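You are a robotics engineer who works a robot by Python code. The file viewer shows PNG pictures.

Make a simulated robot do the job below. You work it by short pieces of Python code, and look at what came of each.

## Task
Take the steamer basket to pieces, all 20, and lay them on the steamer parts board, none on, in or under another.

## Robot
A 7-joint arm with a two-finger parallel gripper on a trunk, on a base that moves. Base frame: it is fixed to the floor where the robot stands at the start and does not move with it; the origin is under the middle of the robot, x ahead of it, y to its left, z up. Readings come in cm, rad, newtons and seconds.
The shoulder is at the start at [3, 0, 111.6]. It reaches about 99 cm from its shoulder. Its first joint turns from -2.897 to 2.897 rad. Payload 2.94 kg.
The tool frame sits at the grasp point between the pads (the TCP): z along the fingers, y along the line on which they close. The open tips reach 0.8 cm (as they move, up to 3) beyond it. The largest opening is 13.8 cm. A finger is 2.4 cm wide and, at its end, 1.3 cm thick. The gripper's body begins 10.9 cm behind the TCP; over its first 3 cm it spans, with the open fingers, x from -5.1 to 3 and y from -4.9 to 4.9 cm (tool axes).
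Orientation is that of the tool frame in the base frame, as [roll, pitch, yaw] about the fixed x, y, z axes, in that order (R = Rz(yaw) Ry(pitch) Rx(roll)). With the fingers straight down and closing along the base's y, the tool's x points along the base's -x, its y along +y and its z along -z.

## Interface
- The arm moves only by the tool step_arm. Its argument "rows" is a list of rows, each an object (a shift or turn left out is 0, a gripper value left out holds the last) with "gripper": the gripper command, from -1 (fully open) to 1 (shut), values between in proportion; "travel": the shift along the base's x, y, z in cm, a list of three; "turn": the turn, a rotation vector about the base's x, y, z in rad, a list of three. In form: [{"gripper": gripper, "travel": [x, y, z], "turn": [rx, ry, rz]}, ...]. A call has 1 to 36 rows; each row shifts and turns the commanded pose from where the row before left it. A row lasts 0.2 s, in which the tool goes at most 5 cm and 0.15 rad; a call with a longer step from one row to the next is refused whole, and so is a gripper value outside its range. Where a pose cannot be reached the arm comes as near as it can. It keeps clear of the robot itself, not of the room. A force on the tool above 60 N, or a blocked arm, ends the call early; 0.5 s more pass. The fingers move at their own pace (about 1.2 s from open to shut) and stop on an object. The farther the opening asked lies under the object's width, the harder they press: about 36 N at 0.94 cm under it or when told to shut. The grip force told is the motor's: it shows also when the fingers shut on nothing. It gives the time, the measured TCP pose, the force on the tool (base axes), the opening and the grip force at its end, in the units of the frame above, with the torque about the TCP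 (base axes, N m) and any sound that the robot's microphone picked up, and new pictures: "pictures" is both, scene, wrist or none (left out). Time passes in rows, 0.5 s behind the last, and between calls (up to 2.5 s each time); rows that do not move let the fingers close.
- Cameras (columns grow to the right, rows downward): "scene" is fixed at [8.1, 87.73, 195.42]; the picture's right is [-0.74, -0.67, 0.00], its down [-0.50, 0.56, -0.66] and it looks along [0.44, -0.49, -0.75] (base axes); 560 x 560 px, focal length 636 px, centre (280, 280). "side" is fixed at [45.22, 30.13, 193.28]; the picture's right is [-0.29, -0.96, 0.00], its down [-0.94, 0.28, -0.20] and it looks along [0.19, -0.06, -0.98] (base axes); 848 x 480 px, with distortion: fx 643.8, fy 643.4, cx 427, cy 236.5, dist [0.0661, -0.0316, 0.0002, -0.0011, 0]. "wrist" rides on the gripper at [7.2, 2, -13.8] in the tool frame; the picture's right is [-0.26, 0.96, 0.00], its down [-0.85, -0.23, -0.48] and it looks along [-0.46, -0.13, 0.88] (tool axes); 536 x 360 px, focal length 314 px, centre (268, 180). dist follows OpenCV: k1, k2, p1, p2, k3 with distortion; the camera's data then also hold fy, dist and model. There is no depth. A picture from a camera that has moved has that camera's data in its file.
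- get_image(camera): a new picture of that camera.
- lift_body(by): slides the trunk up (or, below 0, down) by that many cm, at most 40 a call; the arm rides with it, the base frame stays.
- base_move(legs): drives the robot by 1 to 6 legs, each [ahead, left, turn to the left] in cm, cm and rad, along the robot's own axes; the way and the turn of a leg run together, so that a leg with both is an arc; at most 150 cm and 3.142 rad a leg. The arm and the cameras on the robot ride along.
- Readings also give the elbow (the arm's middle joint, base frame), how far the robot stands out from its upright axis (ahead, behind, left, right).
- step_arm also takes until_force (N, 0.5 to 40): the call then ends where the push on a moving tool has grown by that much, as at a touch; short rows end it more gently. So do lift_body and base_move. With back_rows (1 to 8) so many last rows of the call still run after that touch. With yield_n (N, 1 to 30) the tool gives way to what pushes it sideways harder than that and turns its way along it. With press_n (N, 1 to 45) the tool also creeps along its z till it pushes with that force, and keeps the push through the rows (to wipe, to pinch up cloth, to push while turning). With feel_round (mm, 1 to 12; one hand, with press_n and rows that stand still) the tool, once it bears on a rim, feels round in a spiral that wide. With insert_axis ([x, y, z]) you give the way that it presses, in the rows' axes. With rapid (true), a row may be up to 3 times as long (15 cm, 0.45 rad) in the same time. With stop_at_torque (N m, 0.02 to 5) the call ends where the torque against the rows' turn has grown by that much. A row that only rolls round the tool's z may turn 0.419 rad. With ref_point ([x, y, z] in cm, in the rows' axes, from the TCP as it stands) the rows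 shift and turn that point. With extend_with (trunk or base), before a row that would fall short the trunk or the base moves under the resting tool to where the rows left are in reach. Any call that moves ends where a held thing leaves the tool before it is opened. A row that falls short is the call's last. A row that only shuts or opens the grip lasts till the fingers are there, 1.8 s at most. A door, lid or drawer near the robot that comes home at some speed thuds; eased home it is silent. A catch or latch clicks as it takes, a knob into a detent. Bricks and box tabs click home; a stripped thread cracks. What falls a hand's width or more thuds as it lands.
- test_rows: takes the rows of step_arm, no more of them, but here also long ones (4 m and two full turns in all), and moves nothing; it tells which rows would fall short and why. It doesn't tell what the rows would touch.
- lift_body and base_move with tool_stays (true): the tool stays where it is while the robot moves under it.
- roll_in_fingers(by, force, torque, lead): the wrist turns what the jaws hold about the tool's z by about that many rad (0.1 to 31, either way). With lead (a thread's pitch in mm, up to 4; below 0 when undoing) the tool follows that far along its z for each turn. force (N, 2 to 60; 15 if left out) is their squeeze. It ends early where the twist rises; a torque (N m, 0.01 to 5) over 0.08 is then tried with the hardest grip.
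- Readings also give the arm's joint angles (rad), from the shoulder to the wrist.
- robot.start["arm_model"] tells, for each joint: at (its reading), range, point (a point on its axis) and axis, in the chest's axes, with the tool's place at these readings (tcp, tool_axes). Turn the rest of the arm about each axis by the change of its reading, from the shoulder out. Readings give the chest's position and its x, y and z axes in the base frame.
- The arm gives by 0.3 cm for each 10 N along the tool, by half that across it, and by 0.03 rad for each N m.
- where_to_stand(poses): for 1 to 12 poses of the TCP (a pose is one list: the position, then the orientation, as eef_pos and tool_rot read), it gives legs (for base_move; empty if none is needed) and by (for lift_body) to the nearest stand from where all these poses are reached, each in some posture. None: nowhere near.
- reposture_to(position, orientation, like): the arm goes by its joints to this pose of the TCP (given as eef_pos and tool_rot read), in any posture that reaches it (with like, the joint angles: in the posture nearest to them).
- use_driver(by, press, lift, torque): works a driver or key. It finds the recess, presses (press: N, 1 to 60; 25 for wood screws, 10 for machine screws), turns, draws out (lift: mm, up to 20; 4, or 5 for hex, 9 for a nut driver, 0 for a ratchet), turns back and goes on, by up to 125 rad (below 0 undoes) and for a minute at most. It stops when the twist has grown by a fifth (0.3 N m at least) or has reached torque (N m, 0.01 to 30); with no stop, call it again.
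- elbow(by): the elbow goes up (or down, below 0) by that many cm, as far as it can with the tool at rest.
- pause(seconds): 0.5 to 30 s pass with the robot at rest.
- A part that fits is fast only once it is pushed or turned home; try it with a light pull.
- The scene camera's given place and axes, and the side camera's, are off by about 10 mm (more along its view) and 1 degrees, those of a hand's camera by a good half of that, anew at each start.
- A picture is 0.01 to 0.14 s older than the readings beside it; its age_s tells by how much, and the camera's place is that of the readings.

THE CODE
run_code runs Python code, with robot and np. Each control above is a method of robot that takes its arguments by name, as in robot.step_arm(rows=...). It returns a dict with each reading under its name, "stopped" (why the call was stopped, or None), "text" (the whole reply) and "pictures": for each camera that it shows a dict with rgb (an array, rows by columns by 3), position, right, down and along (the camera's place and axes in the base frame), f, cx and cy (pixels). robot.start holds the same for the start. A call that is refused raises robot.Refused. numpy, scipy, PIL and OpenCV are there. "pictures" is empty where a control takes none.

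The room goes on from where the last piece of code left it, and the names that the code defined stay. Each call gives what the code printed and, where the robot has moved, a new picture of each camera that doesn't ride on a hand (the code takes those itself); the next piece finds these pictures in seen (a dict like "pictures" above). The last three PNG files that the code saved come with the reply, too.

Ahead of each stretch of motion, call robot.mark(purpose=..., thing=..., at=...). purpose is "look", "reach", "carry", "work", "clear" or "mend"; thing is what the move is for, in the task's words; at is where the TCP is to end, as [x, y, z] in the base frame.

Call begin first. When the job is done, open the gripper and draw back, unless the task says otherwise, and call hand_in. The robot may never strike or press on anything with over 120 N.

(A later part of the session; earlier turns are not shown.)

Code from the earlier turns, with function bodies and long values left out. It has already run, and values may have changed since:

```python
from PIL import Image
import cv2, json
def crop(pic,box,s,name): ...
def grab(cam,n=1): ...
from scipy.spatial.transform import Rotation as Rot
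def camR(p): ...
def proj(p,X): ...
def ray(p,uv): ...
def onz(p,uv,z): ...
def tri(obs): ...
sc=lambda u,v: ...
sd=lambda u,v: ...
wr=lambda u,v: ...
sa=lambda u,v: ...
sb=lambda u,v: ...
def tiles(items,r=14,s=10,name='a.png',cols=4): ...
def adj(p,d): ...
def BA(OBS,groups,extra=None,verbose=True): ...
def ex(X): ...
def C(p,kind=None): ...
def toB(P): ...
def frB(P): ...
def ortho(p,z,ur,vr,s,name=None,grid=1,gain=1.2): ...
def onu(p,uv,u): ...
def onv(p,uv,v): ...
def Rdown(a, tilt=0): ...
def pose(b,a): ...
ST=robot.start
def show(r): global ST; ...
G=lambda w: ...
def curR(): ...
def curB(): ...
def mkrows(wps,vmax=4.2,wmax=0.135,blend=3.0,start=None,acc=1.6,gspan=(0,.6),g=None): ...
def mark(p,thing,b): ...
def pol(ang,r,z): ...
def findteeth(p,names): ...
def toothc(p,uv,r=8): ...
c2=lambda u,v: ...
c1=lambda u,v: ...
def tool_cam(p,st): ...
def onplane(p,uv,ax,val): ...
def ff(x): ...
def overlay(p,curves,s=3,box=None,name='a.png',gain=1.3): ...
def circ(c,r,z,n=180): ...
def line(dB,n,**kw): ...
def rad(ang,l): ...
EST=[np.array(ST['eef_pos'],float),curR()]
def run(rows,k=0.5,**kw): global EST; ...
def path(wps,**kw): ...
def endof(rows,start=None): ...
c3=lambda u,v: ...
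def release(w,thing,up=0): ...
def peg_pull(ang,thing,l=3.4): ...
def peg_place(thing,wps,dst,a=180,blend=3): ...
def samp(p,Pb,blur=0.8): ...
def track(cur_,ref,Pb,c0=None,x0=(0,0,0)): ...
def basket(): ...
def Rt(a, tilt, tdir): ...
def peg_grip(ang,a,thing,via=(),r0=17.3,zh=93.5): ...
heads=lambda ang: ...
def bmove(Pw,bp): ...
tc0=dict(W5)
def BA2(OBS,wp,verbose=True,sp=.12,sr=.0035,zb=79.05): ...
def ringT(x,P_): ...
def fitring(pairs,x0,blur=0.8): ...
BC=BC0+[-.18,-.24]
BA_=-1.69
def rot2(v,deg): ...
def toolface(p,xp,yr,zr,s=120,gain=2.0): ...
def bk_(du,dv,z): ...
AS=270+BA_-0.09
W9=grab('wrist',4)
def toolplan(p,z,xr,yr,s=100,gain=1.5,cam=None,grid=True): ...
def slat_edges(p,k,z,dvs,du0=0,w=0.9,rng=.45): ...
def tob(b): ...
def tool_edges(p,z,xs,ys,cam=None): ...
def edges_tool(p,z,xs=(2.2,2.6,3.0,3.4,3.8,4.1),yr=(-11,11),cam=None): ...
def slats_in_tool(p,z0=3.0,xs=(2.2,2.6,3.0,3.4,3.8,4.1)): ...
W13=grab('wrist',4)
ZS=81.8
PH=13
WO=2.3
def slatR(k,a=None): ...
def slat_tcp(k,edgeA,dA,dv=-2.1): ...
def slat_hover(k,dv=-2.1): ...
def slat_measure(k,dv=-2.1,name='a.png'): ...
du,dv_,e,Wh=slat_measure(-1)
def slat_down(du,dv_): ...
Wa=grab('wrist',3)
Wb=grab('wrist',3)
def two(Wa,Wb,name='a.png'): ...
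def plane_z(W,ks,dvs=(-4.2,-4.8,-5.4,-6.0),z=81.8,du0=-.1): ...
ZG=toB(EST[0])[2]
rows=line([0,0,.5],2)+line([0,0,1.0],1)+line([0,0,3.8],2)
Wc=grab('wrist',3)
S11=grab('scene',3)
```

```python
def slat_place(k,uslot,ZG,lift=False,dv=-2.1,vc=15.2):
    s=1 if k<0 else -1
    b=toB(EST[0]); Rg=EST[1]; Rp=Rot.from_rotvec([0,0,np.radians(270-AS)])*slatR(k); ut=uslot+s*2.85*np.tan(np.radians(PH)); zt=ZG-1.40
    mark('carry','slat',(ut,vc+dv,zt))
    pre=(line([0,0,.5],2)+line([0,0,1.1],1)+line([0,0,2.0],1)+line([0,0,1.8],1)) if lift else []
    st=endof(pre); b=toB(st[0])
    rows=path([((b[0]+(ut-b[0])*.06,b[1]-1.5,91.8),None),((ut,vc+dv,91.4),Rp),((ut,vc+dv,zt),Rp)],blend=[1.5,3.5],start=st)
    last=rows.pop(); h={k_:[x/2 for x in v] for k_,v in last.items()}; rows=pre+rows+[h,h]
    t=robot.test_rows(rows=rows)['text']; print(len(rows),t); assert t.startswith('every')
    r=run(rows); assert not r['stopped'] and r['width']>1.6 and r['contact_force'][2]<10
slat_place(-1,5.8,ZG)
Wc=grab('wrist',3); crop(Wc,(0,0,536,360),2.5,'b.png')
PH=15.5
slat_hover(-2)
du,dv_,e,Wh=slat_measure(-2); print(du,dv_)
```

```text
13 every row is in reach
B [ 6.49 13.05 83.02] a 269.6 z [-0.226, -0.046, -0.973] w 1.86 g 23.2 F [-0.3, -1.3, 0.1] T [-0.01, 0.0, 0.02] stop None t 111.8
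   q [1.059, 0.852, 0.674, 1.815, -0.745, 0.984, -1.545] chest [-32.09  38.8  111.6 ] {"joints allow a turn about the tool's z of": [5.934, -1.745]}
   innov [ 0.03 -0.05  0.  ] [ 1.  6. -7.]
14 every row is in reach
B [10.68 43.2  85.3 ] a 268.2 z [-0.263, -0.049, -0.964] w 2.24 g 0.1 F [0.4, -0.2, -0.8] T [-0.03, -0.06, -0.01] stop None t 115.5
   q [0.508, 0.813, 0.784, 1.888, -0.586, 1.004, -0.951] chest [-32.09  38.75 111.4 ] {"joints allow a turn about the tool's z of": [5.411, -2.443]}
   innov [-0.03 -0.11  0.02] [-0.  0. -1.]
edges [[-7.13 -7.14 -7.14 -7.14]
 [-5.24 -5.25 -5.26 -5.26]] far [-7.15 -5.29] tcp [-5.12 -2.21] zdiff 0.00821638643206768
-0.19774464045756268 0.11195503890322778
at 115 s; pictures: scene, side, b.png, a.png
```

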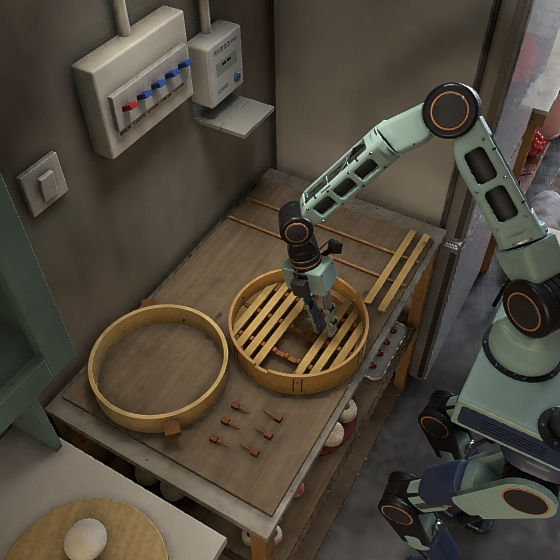

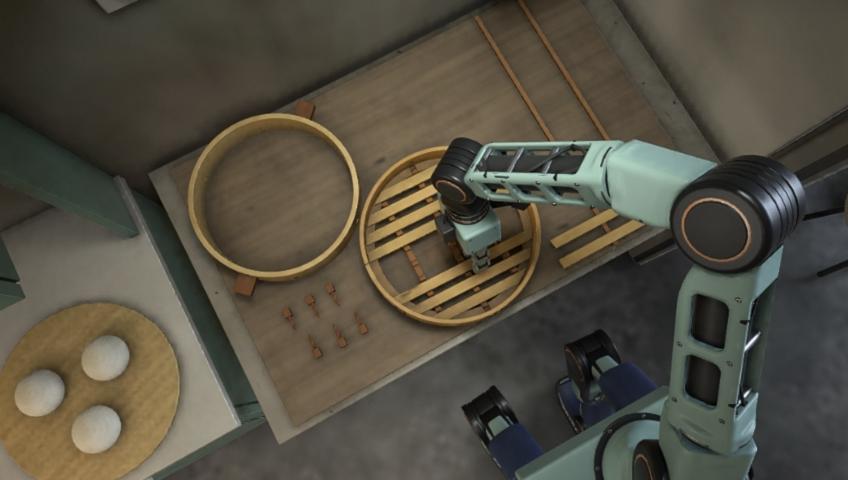

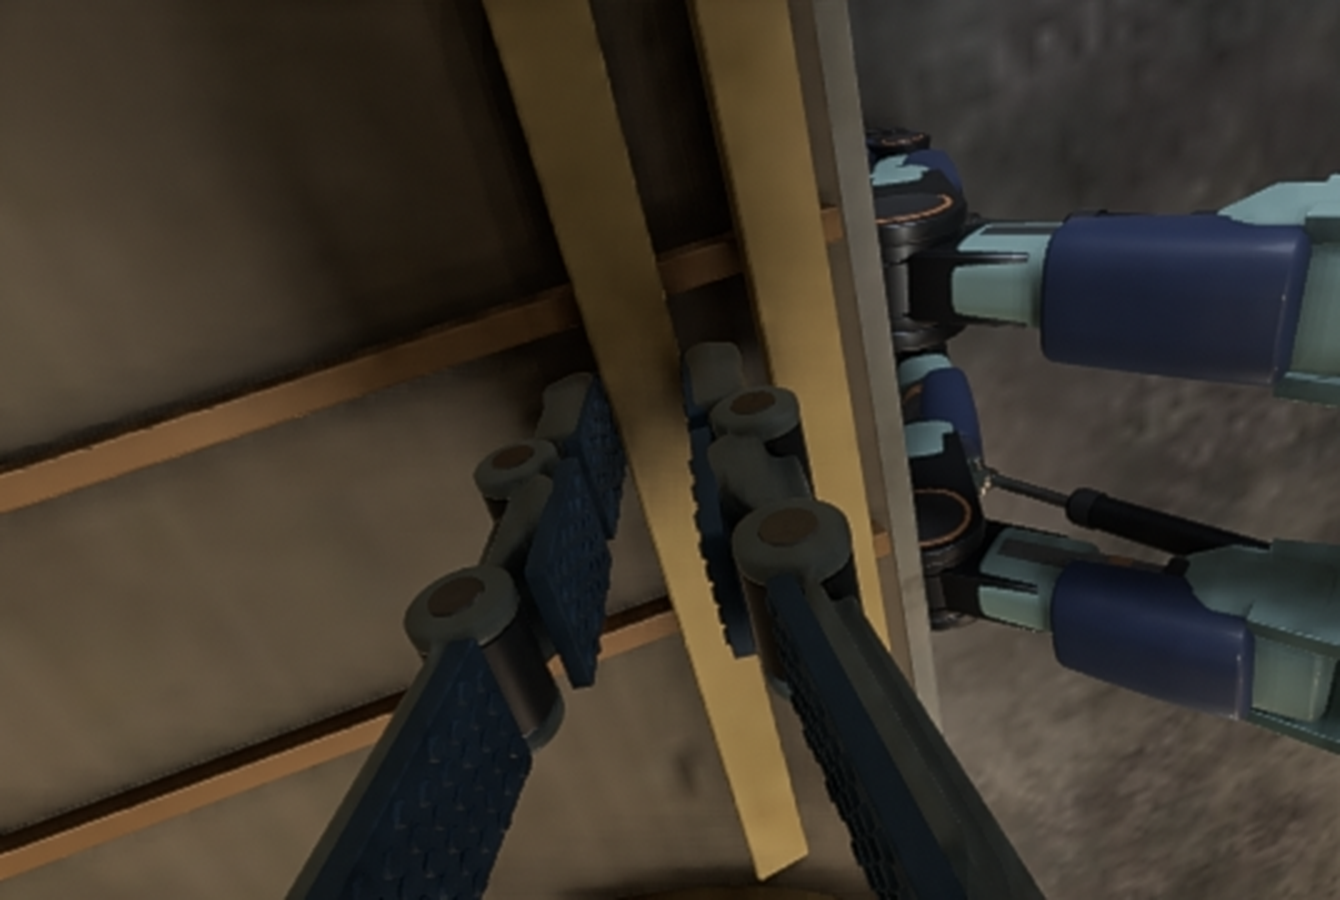

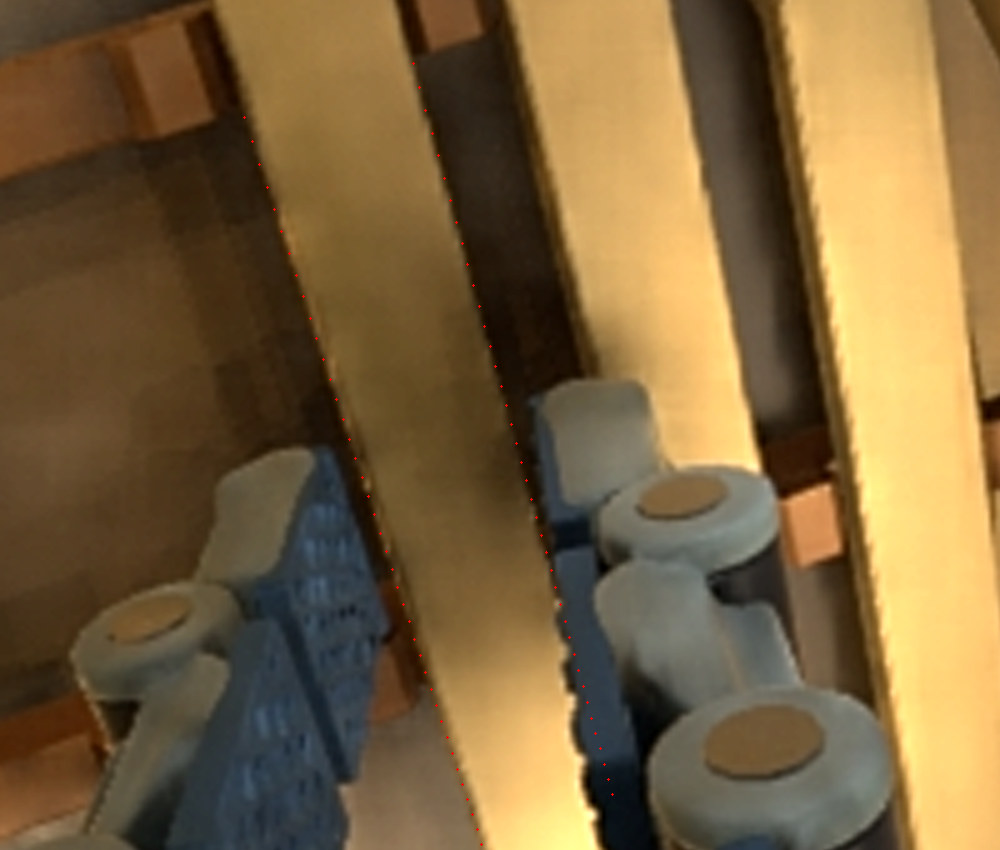

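```python
def slat_grip(k,du,dv_,ks):
    s=1 if k<0 else -1
    slat_down(du+s*.03,dv_)
    Wa=grab('wrist',2)
    run([{'travel':[0,0,-0.09]},{'gripper':G(1.15)}],k=.3)
    Wb=grab('wrist',3); two(Wa,Wb)
    z,c=plane_z(Wb,ks); h=curB()[2]-z; f=np.radians(PH)
    dA=2.97*np.cos(f)-.93*np.sin(f)-h; print('tcp above slat top %.2f  dA %.2f'%(h,dA),c,z)
    return dA,ZS+h
dA,ZG=slat_grip(-2,du,dv_,[-3,1,2,3]); print(ZG,toB(EST[0]))
```

```text
B [10.55 43.39 83.95] a 268.2 z [-0.263, -0.049, -0.964] w 2.24 g 0.1 F [1.1, 0.3, 0.3] T [0.02, 0.02, 0.02] stop None t 117.4
   q [0.492, 0.836, 0.763, 1.89, -0.604, 0.977, -0.939] chest [-32.09  38.75 111.4 ] {"joints allow a turn about the tool's z of": [5.411, -2.443]}
   innov [0.02 0.05 0.01] [-0.  0. -0.]
B [10.66 43.39 83.98] a 268.2 z [-0.263, -0.049, -0.964] w 1.87 g 20.4 F [-0.5, -0.7, 0.1] T [0.03, 0.02, 0.01] stop None t 118.0
   q [0.49, 0.84, 0.761, 1.89, -0.606, 0.976, -0.939] chest [-32.09  38.75 111.4 ] {"joints allow a turn about the tool's z of": [5.236, -2.443]}
   innov [0.12 0.02 0.12] [-0.  0. -0.]
tcp above slat top 2.16  dA 0.45 [-0.24 -0.12 -0.28 -0.23] 81.81927585940163
83.96072414059837 [10.57 43.37 83.89]
at 118 s; pictures: scene, side, a.png
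```

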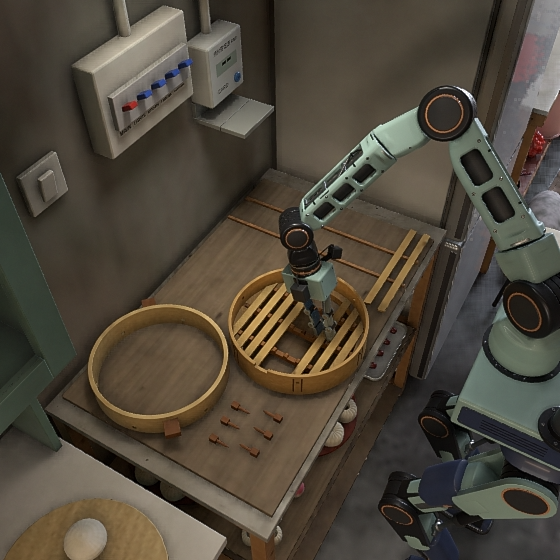

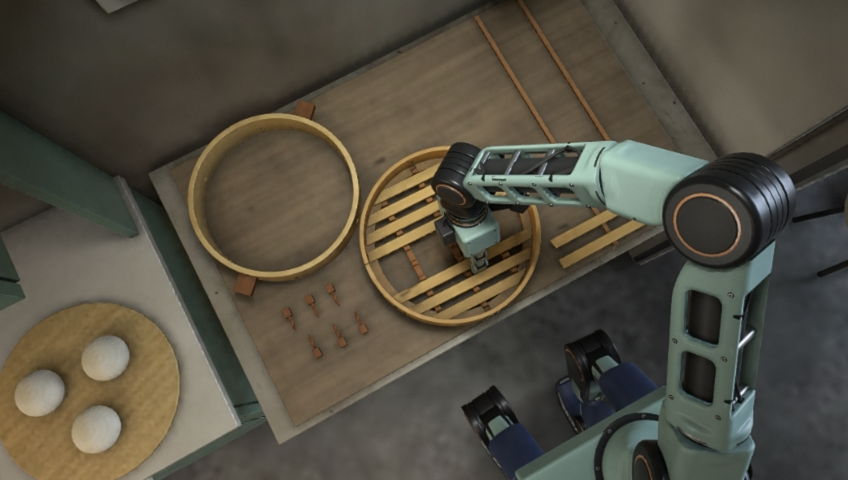

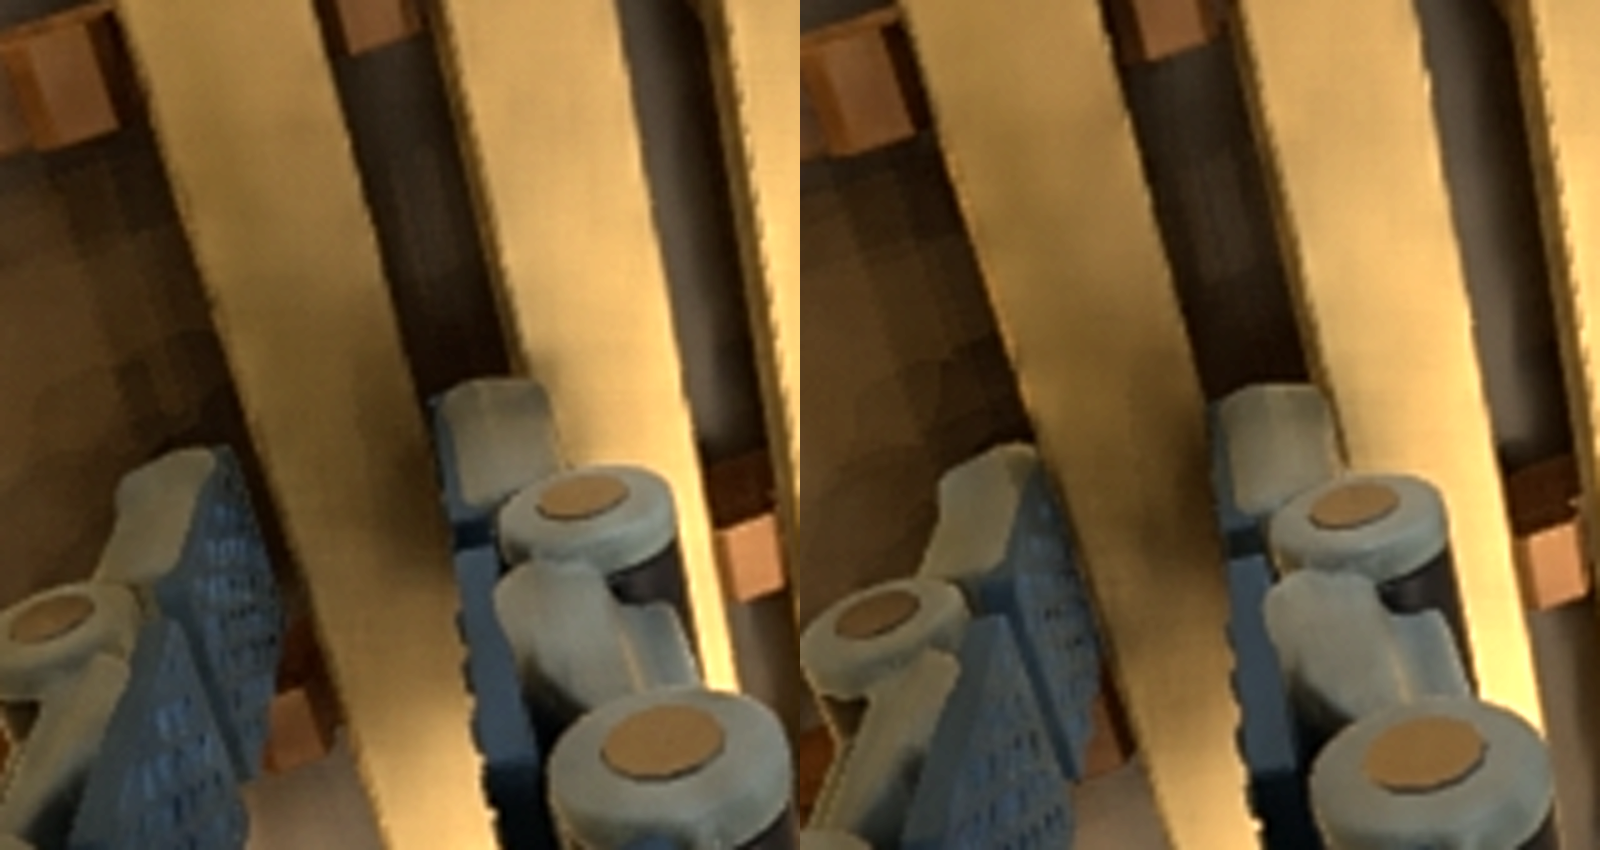

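```python
slat_place(-2,9.4,83.93,lift=True)
Wc=grab('wrist',2); crop(Wc,(0,0,536,360),2,'b.png')
BC=BC+rot2([-.15,0],BA_)
slat_hover(-3)
du,dv_,e,Wh=slat_measure(-3,name='c.png'); print(du,dv_)
assert abs(du)<.45 and abs(e[1]-e[0]-1.85)<.1
dA,ZG=slat_grip(-3,du,dv_,[-4,1,2,3]); print(ZG,toB(EST[0]))
```

```text
18 every row is in reach
B [10.26 13.15 82.47] a 270.1 z [-0.263, -0.06, -0.963] w 1.87 g 19.9 F [0.9, 0.3, 2.5] T [0.02, 0.05, -0.03] stop None t 121.9
   q [0.96, 0.935, 0.653, 1.649, -0.733, 1.091, -1.553] chest [-32.03  38.84 111.59] {"joints allow a turn about the tool's z of": [5.76, -1.745]}
   innov [ 0.07  0.05 -0.06] [-3.  3.  2.]
14 every row is in reach
B [ 7.4  43.29 85.27] a 268.1 z [-0.26, -0.047, -0.964] w 2.33 g 0.0 F [0.7, 0.3, -0.2] T [0.0, -0.01, -0.03] stop None t 125.4
   q [0.532, 0.759, 0.785, 2.009, -0.583, 0.929, -0.929] chest [-32.04  38.84 111.59] {"joints allow a turn about the tool's z of": [5.411, -2.443]}
   innov [-0.16 -0.11 -0.01] [ 2. -3. -2.]
edges [[-10.03 -10.03 -10.03 -10.04]
 [ -8.16  -8.18  -8.17  -8.18]] far [-10.02  -8.19] tcp [-8.25 -2.22] zdiff -0.0067836135679471
0.04588746064957583 0.1182279078428432
B [ 7.54 43.48 83.91] a 268.1 z [-0.258, -0.047, -0.965] w 2.33 g 0.1 F [0.2, -0.4, 0.1] T [-0.02, -0.01, 0.0] stop None t 127.3
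   q [0.508, 0.789, 0.763, 2.004, -0.604, 0.902, -0.911] chest [-32.02  38.84 111.59] {"joints allow a turn about the tool's z of": [5.411, -2.443]}
   innov [-0.02  0.05 -0.02] [ 1. -3. -1.]
B [ 7.48 43.57 83.84] a 268.1 z [-0.258, -0.047, -0.965] w 1.85 g 21.7 F [-0.4, -0.9, -0.8] T [0.01, -0.03, -0.02] stop None t 128.0
   q [0.51, 0.787, 0.763, 2.007, -0.604, 0.901, -0.911] chest [-32.02  38.84 111.59] {"joints allow a turn about the tool's z of": [5.411, -2.443]}
   innov [-0.06  0.12  0.01] [ 1. -2. -0.]
tcp above slat top 2.48  dA 0.14 [-0.23 -0.47 -0.37 -0.28] 81.36395607343354
84.27604392656646 [ 7.53 43.49 83.83]
at 128 s; pictures: scene, side, b.png, c.png, a.png
```

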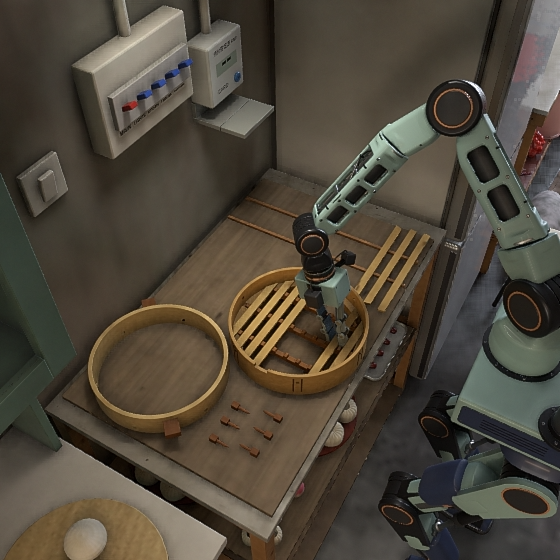

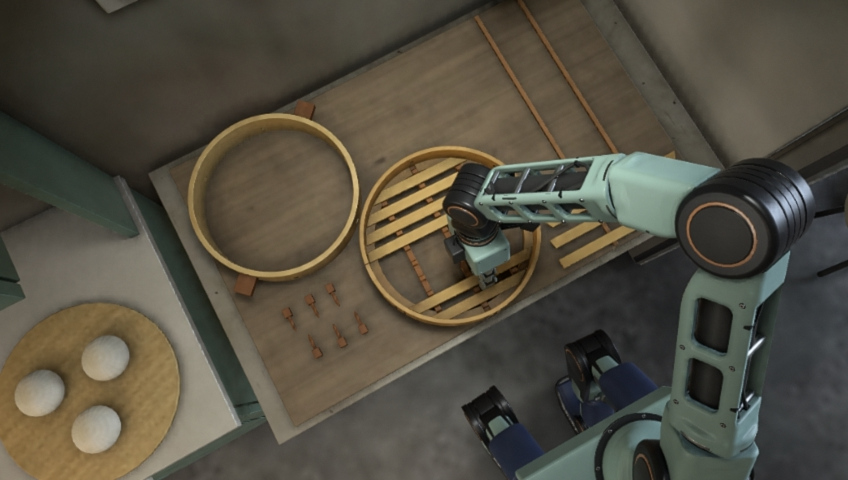

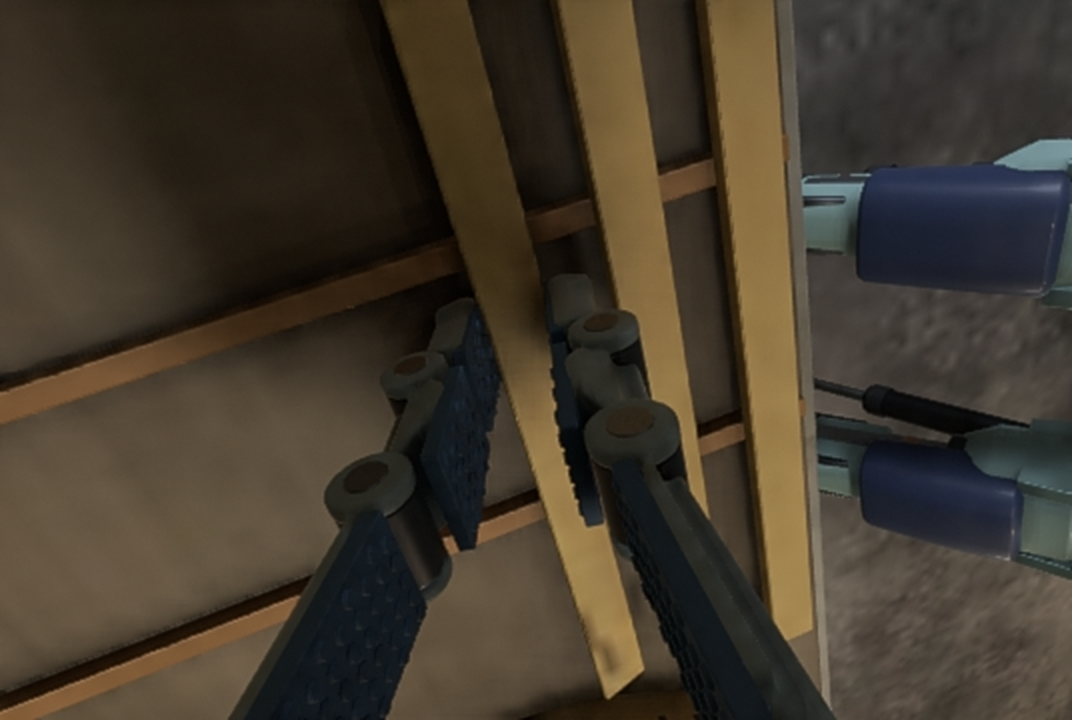

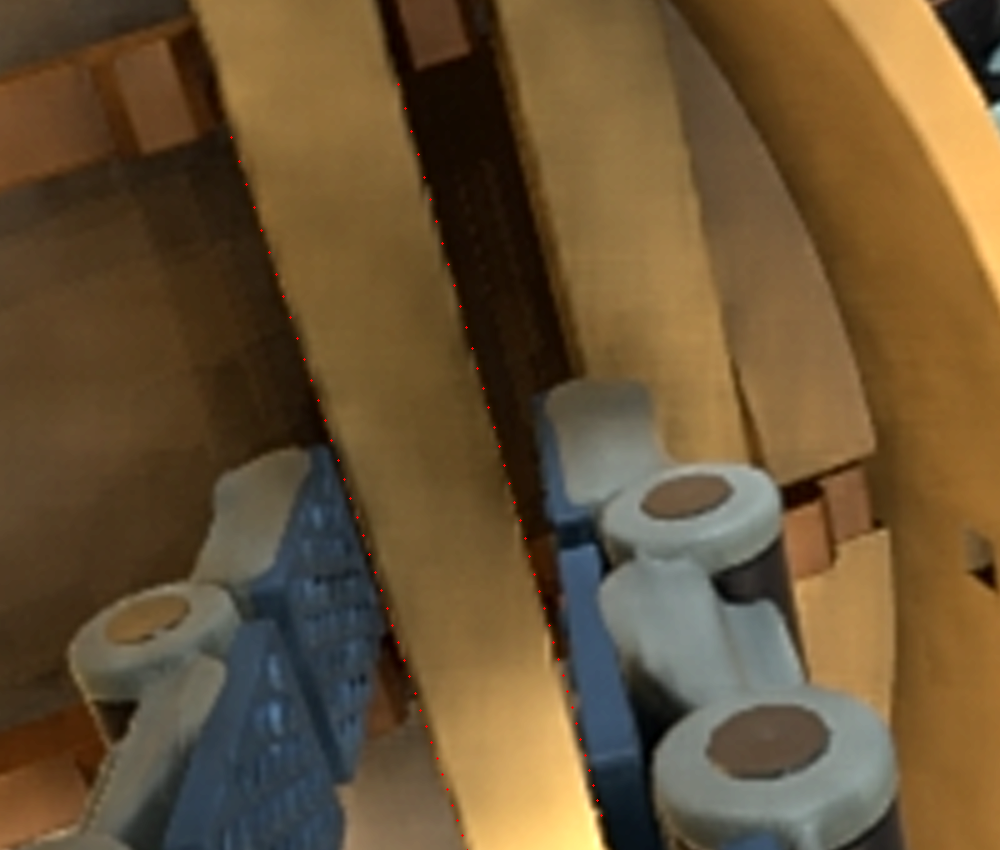

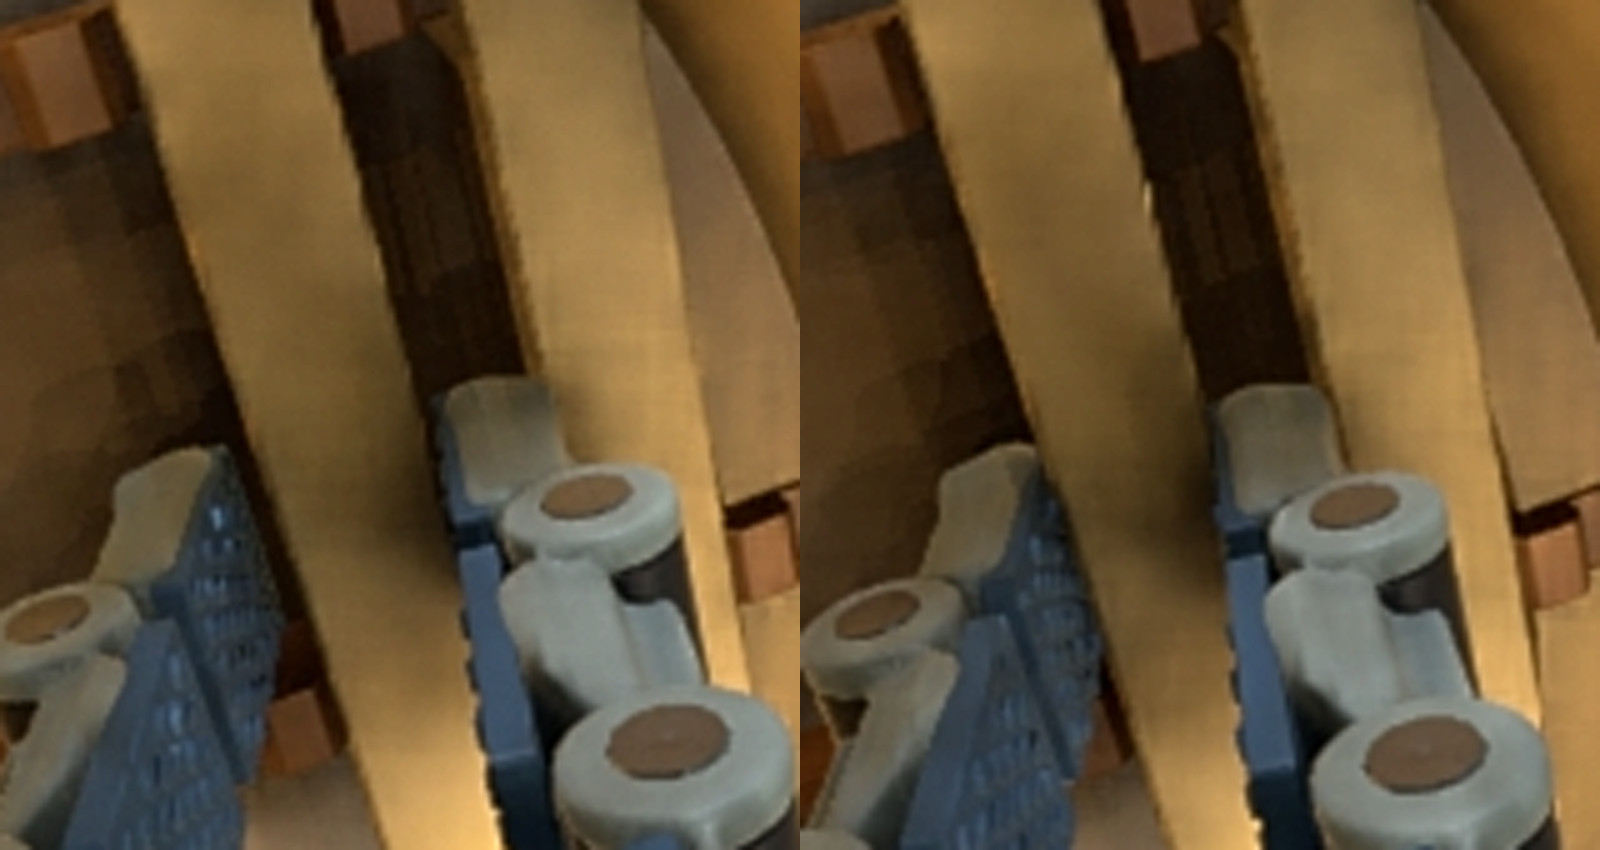

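```python
slat_place(-3,13.0,83.92,lift=True)
Wc=grab('wrist',2); crop(Wc,(0,0,536,360),2,'b.png')
def slat_hover(k,dv=-2.1,inw=0,zt=91.5):
    s=1 if k<0 else -1
    b=toB(EST[0]); u,v,z=slat_tcp(k,3*k-s*.9,0.3,dv); zt_=EST[1].as_matrix()[:,2]
    mark('reach','slat',bk_(u,v,z)); u+=s*inw
    up=toB(EST[0]-zt_*np.array([.4,.4,1])*7.5)
    rows=[{'gripper':G(WO)}]+path([((up[0],up[1],zt),None),(bk_(u+s*inw*2,v,zt),slatR(k)),(bk_(u,v,z+1.2),slatR(k))],blend=[4,4 if not inw else 3])
    t=robot.test_rows(rows=rows)['text']; print(len(rows),t); assert t.startswith('every')
    run(rows)
slat_hover(-4,dv=-2.0,inw=.3,zt=92)
du,dv_,e,Wh=slat_measure(-4,dv=-2.0,name='c.png'); print(du,dv_)
ortho(C(Wh),ZS-.55,(-1,7),(37,49),100,'a.png',1,gain=1.6);
```

```text
18 every row is in reach
B [13.81 13.28 82.34] a 269.9 z [-0.265, -0.058, -0.963] w 1.85 g 21.2 F [-0.1, 0.4, 0.6] T [0.01, -0.03, -0.02] stop None t 132.0
   q [0.901, 1.0, 0.661, 1.508, -0.726, 1.164, -1.562] chest [-32.03  38.76 111.63] {"joints allow a turn about the tool's z of": [5.76, -1.571]}
   innov [ 0.02  0.18 -0.18] [-2.  4. -1.]
15 every row is in reach
B [ 4.91 43.47 85.23] a 268.6 z [-0.266, -0.052, -0.963] w 2.33 g 0.1 F [-0.4, 0.4, 0.5] T [-0.02, -0.01, 0.0] stop None t 135.8
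   q [0.555, 0.723, 0.806, 2.093, -0.585, 0.892, -0.906] chest [-32.02  38.77 111.66] {"joints allow a turn about the tool's z of": [5.411, -2.618]}
   innov [ 0.05 -0.11 -0.05] [-2.  4.  7.]
edges [[-12.95 -12.93 -12.95 -12.95]
 [-11.06 -11.07 -11.08 -11.09]] far [-12.96 -11.12] tcp [-10.74  -2.11] zdiff -0.02678361356792891
-0.3880126919783091 0.1071392877378261
at 136 s; pictures: scene, side, b.png, c.png, a.png
```

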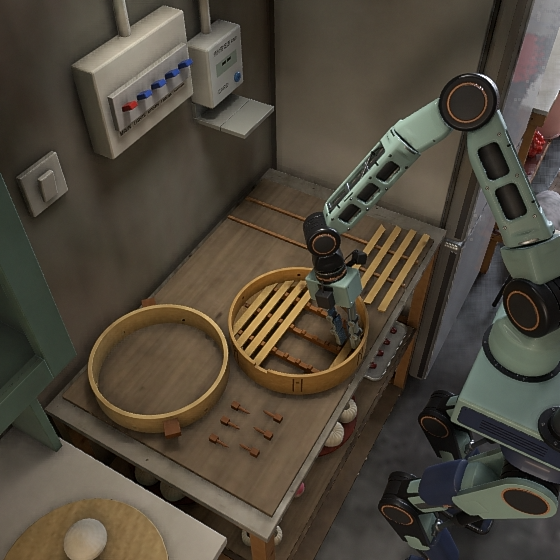

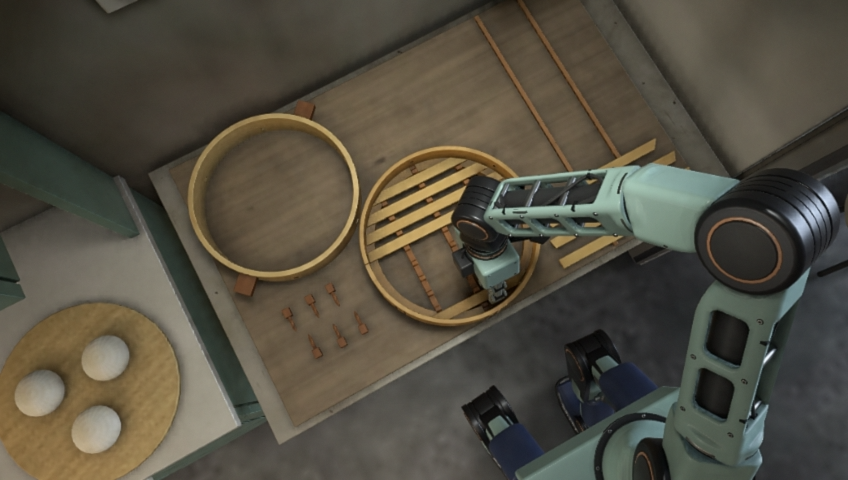

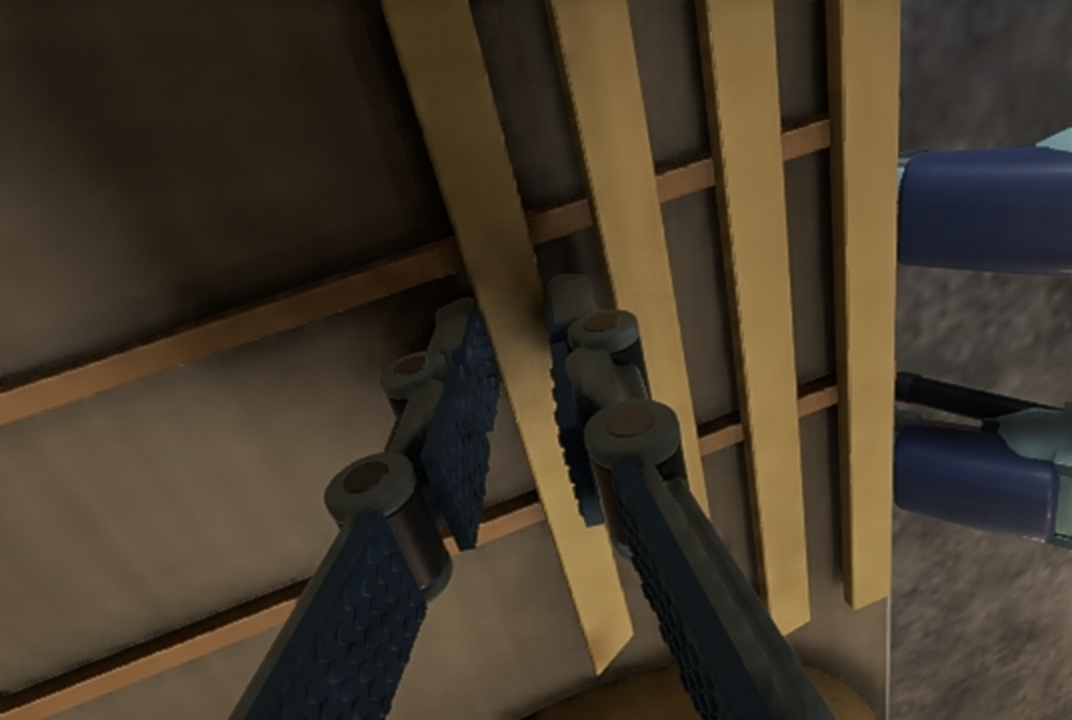

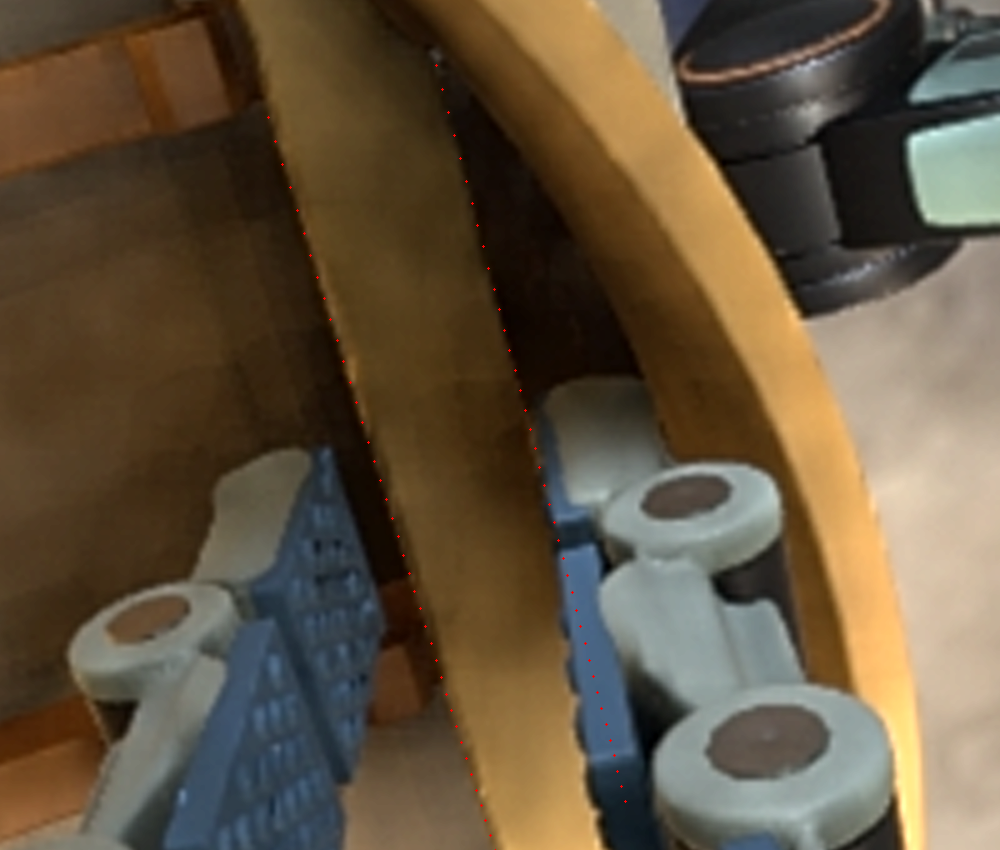

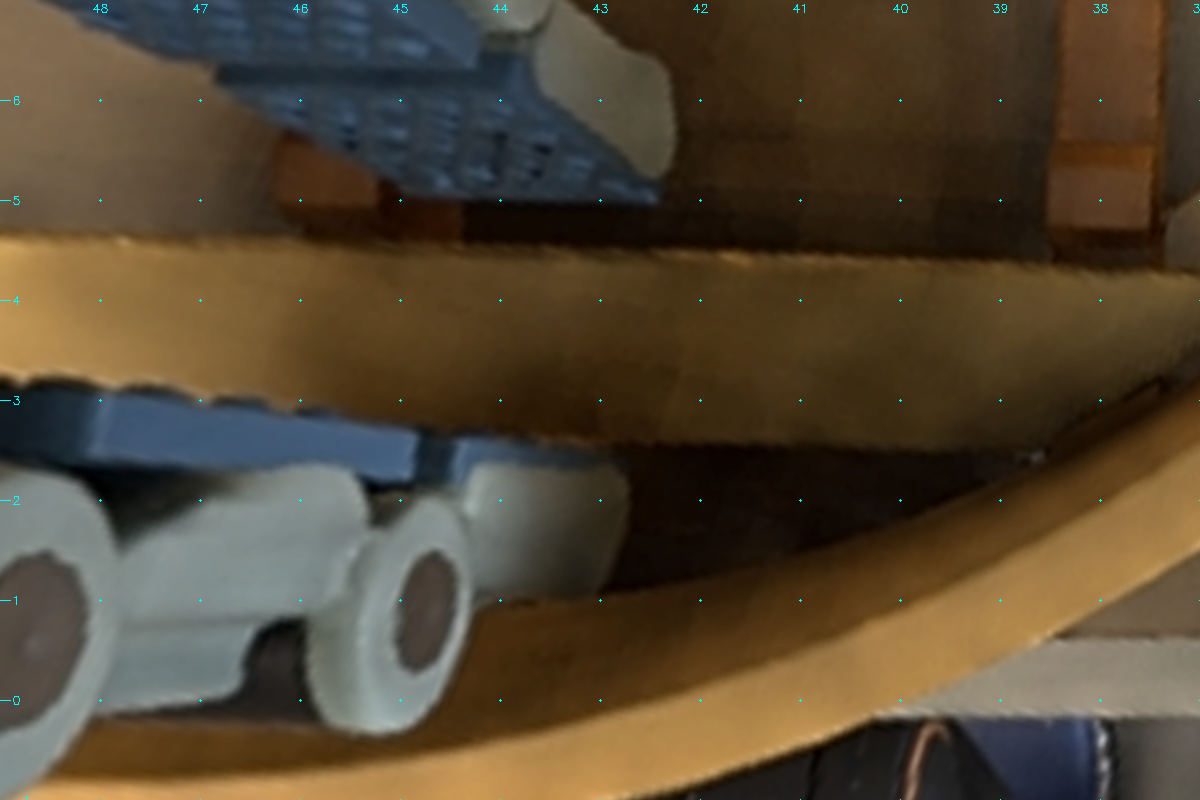

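```python
def slat_grip(k,du,dv_):
    s=1 if k<0 else -1
    slat_down(du+s*.03,dv_); st=ST['stopped']
    Wa=grab('wrist',2)
    run(([{'travel':[0,0,-0.09]}] if st else [])+[{'gripper':G(1.15)}],k=.3)
    Wb=grab('wrist',3); two(Wa,Wb)
    return toB(EST[0])[2]
ZG=slat_grip(-4,du+.02,dv_); print(ZG)
```

```text
B [ 4.53 43.56 83.91] a 268.6 z [-0.266, -0.052, -0.963] w 2.33 g 0.0 F [0.3, -0.5, 0.9] T [-0.03, 0.01, 0.02] stop None t 137.4
   q [0.536, 0.742, 0.782, 2.103, -0.606, 0.86, -0.887] chest [-32.01  38.77 111.66] {"joints allow a turn about the tool's z of": [5.411, -2.618]}
   innov [-0.02 -0.06  0.  ] [-1.  2.  4.]
B [ 4.52 43.55 83.91] a 268.2 z [-0.266, -0.049, -0.963] w 1.85 g 21.4 F [-0.8, -0.3, 0.0] T [0.01, -0.02, 0.05] stop None t 137.9
   q [0.538, 0.742, 0.782, 2.105, -0.604, 0.859, -0.883] chest [-32.02  38.77 111.66] {'mean force': [-0.53, 0.15, 0.08], "joints allow a turn about the tool's z of": [5.411, -2.618]}
   innov [-0.02 -0.04  0.  ] [ 1.  0. -6.]
83.90887426474876
at 138 s; pictures: scene, side, a.png
```

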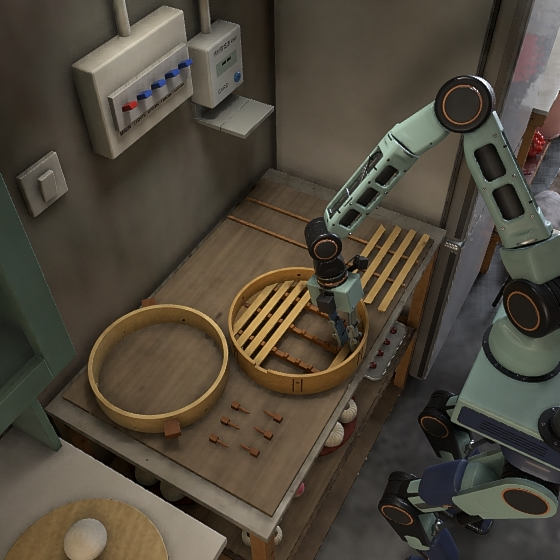

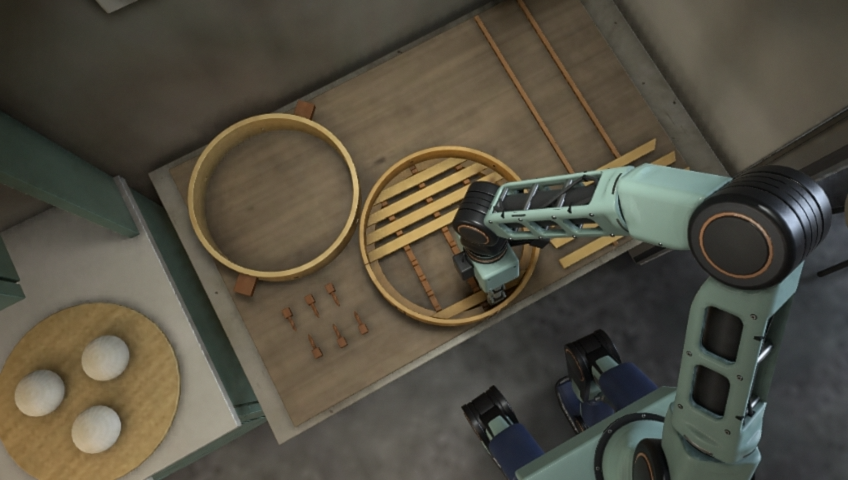

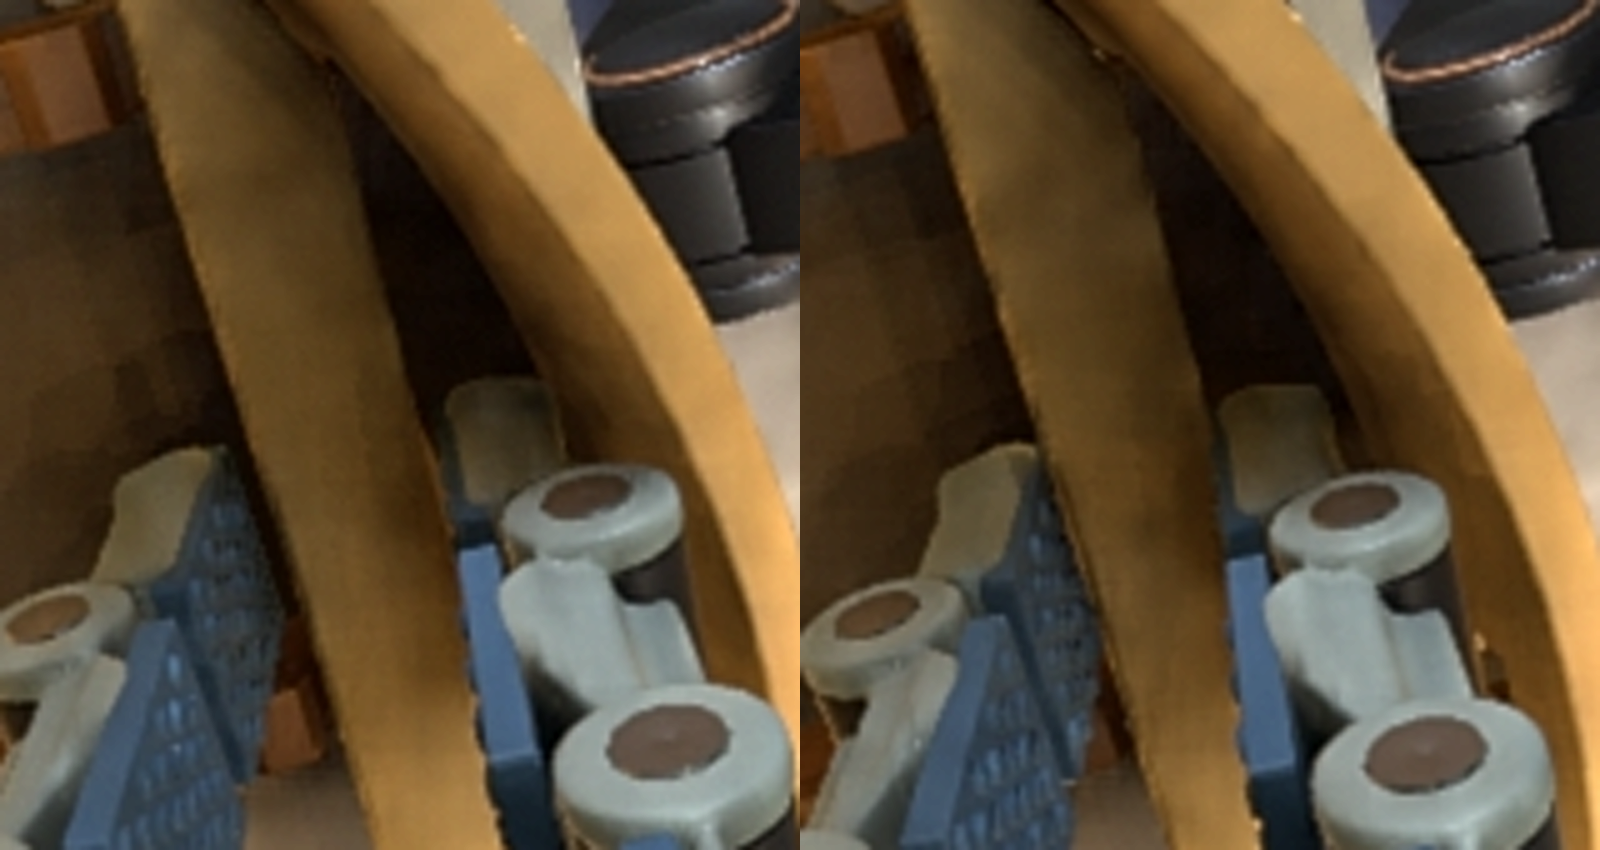

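```python
def slat_place(k,uslot,ZG,dv=-2.1,vc=15.2,inw=0):
    s=1 if k<0 else -1
    Rp=Rot.from_rotvec([0,0,np.radians(270-AS)])*slatR(k); ut=uslot+s*2.5*np.tan(np.radians(PH)); zt=ZG-1.40
    mark('carry','slat',(ut,vc+dv,zt))
    pre=line([0,0,.5],2)+line([s*inw*.15,0,1.1],1)+line([s*inw*.4,0,2.0],1)+line([s*inw*.45,0,1.9],1)
    st=endof(pre); b=toB(st[0])
    rows=path([((b[0]+(ut-b[0])*.06,b[1]-1.5,91.8),None),((ut,vc+dv,91.4),Rp),((ut,vc+dv,zt),Rp)],blend=[1.5,3.5],start=st)
    last=rows.pop(); h={k_:[x/2 for x in v] for k_,v in last.items()}; rows=pre+rows+[h,h]
    t=robot.test_rows(rows=rows)['text']; print(len(rows),t); assert t.startswith('every')
    r=run(rows); assert not r['stopped'] and r['width']>1.6 and r['contact_force'][2]<10
slat_place(-4,16.7,ZG,dv=-2.0,inw=1.0)
Wc=grab('wrist',2); crop(Wc,(0,0,536,360),2,'b.png')
slat_hover(1)
du,dv_,e,Wh=slat_measure(1,name='c.png'); print(du,dv_)
print(plane_z(Wh,[1,2,3,4],dvs=(-3.6,-4.2,-4.8,-5.4),du0=0))
```

```text
19 every row is in reach
B [17.49 13.1  82.49] a 269.9 z [-0.26, -0.055, -0.964] w 1.85 g 21.6 F [1.0, -0.3, 3.1] T [-0.07, 0.0, -0.01] stop None t 142.0
   q [0.843, 1.068, 0.672, 1.358, -0.726, 1.236, -1.58] chest [-32.04  38.82 111.67] {"joints allow a turn about the tool's z of": [5.585, -1.571]}
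   innov [ 0.1  -0.1  -0.02] [ 1. -2. -1.]
14 every row is in reach
B [17.64 43.05 85.4 ] a 268.3 z [0.26, 0.054, -0.964] w 2.31 g 0.0 F [0.6, 0.0, 0.5] T [-0.02, 0.01, 0.02] stop None t 145.6
   q [0.36, 0.585, 0.548, 2.152, -1.035, 0.367, -0.511] chest [-31.99  38.63 111.51] {"joints allow a turn about the tool's z of": [5.585, -2.618]}
   innov [-0.12 -0.05  0.12] [5. 3. 1.]
edges [[2.19 2.18 2.18 2.19]
 [3.99 3.99 3.98 4.  ]] far [2.17 3.98] tcp [ 1.99 -2.15] zdiff 0.05821638643206484
0.18738453270652822 0.05332109499548654
(np.float64(81.77085230433973), array([0.12, 0.15, 0.17, 0.11]))
at 146 s; pictures: scene, side, b.png, c.png
```

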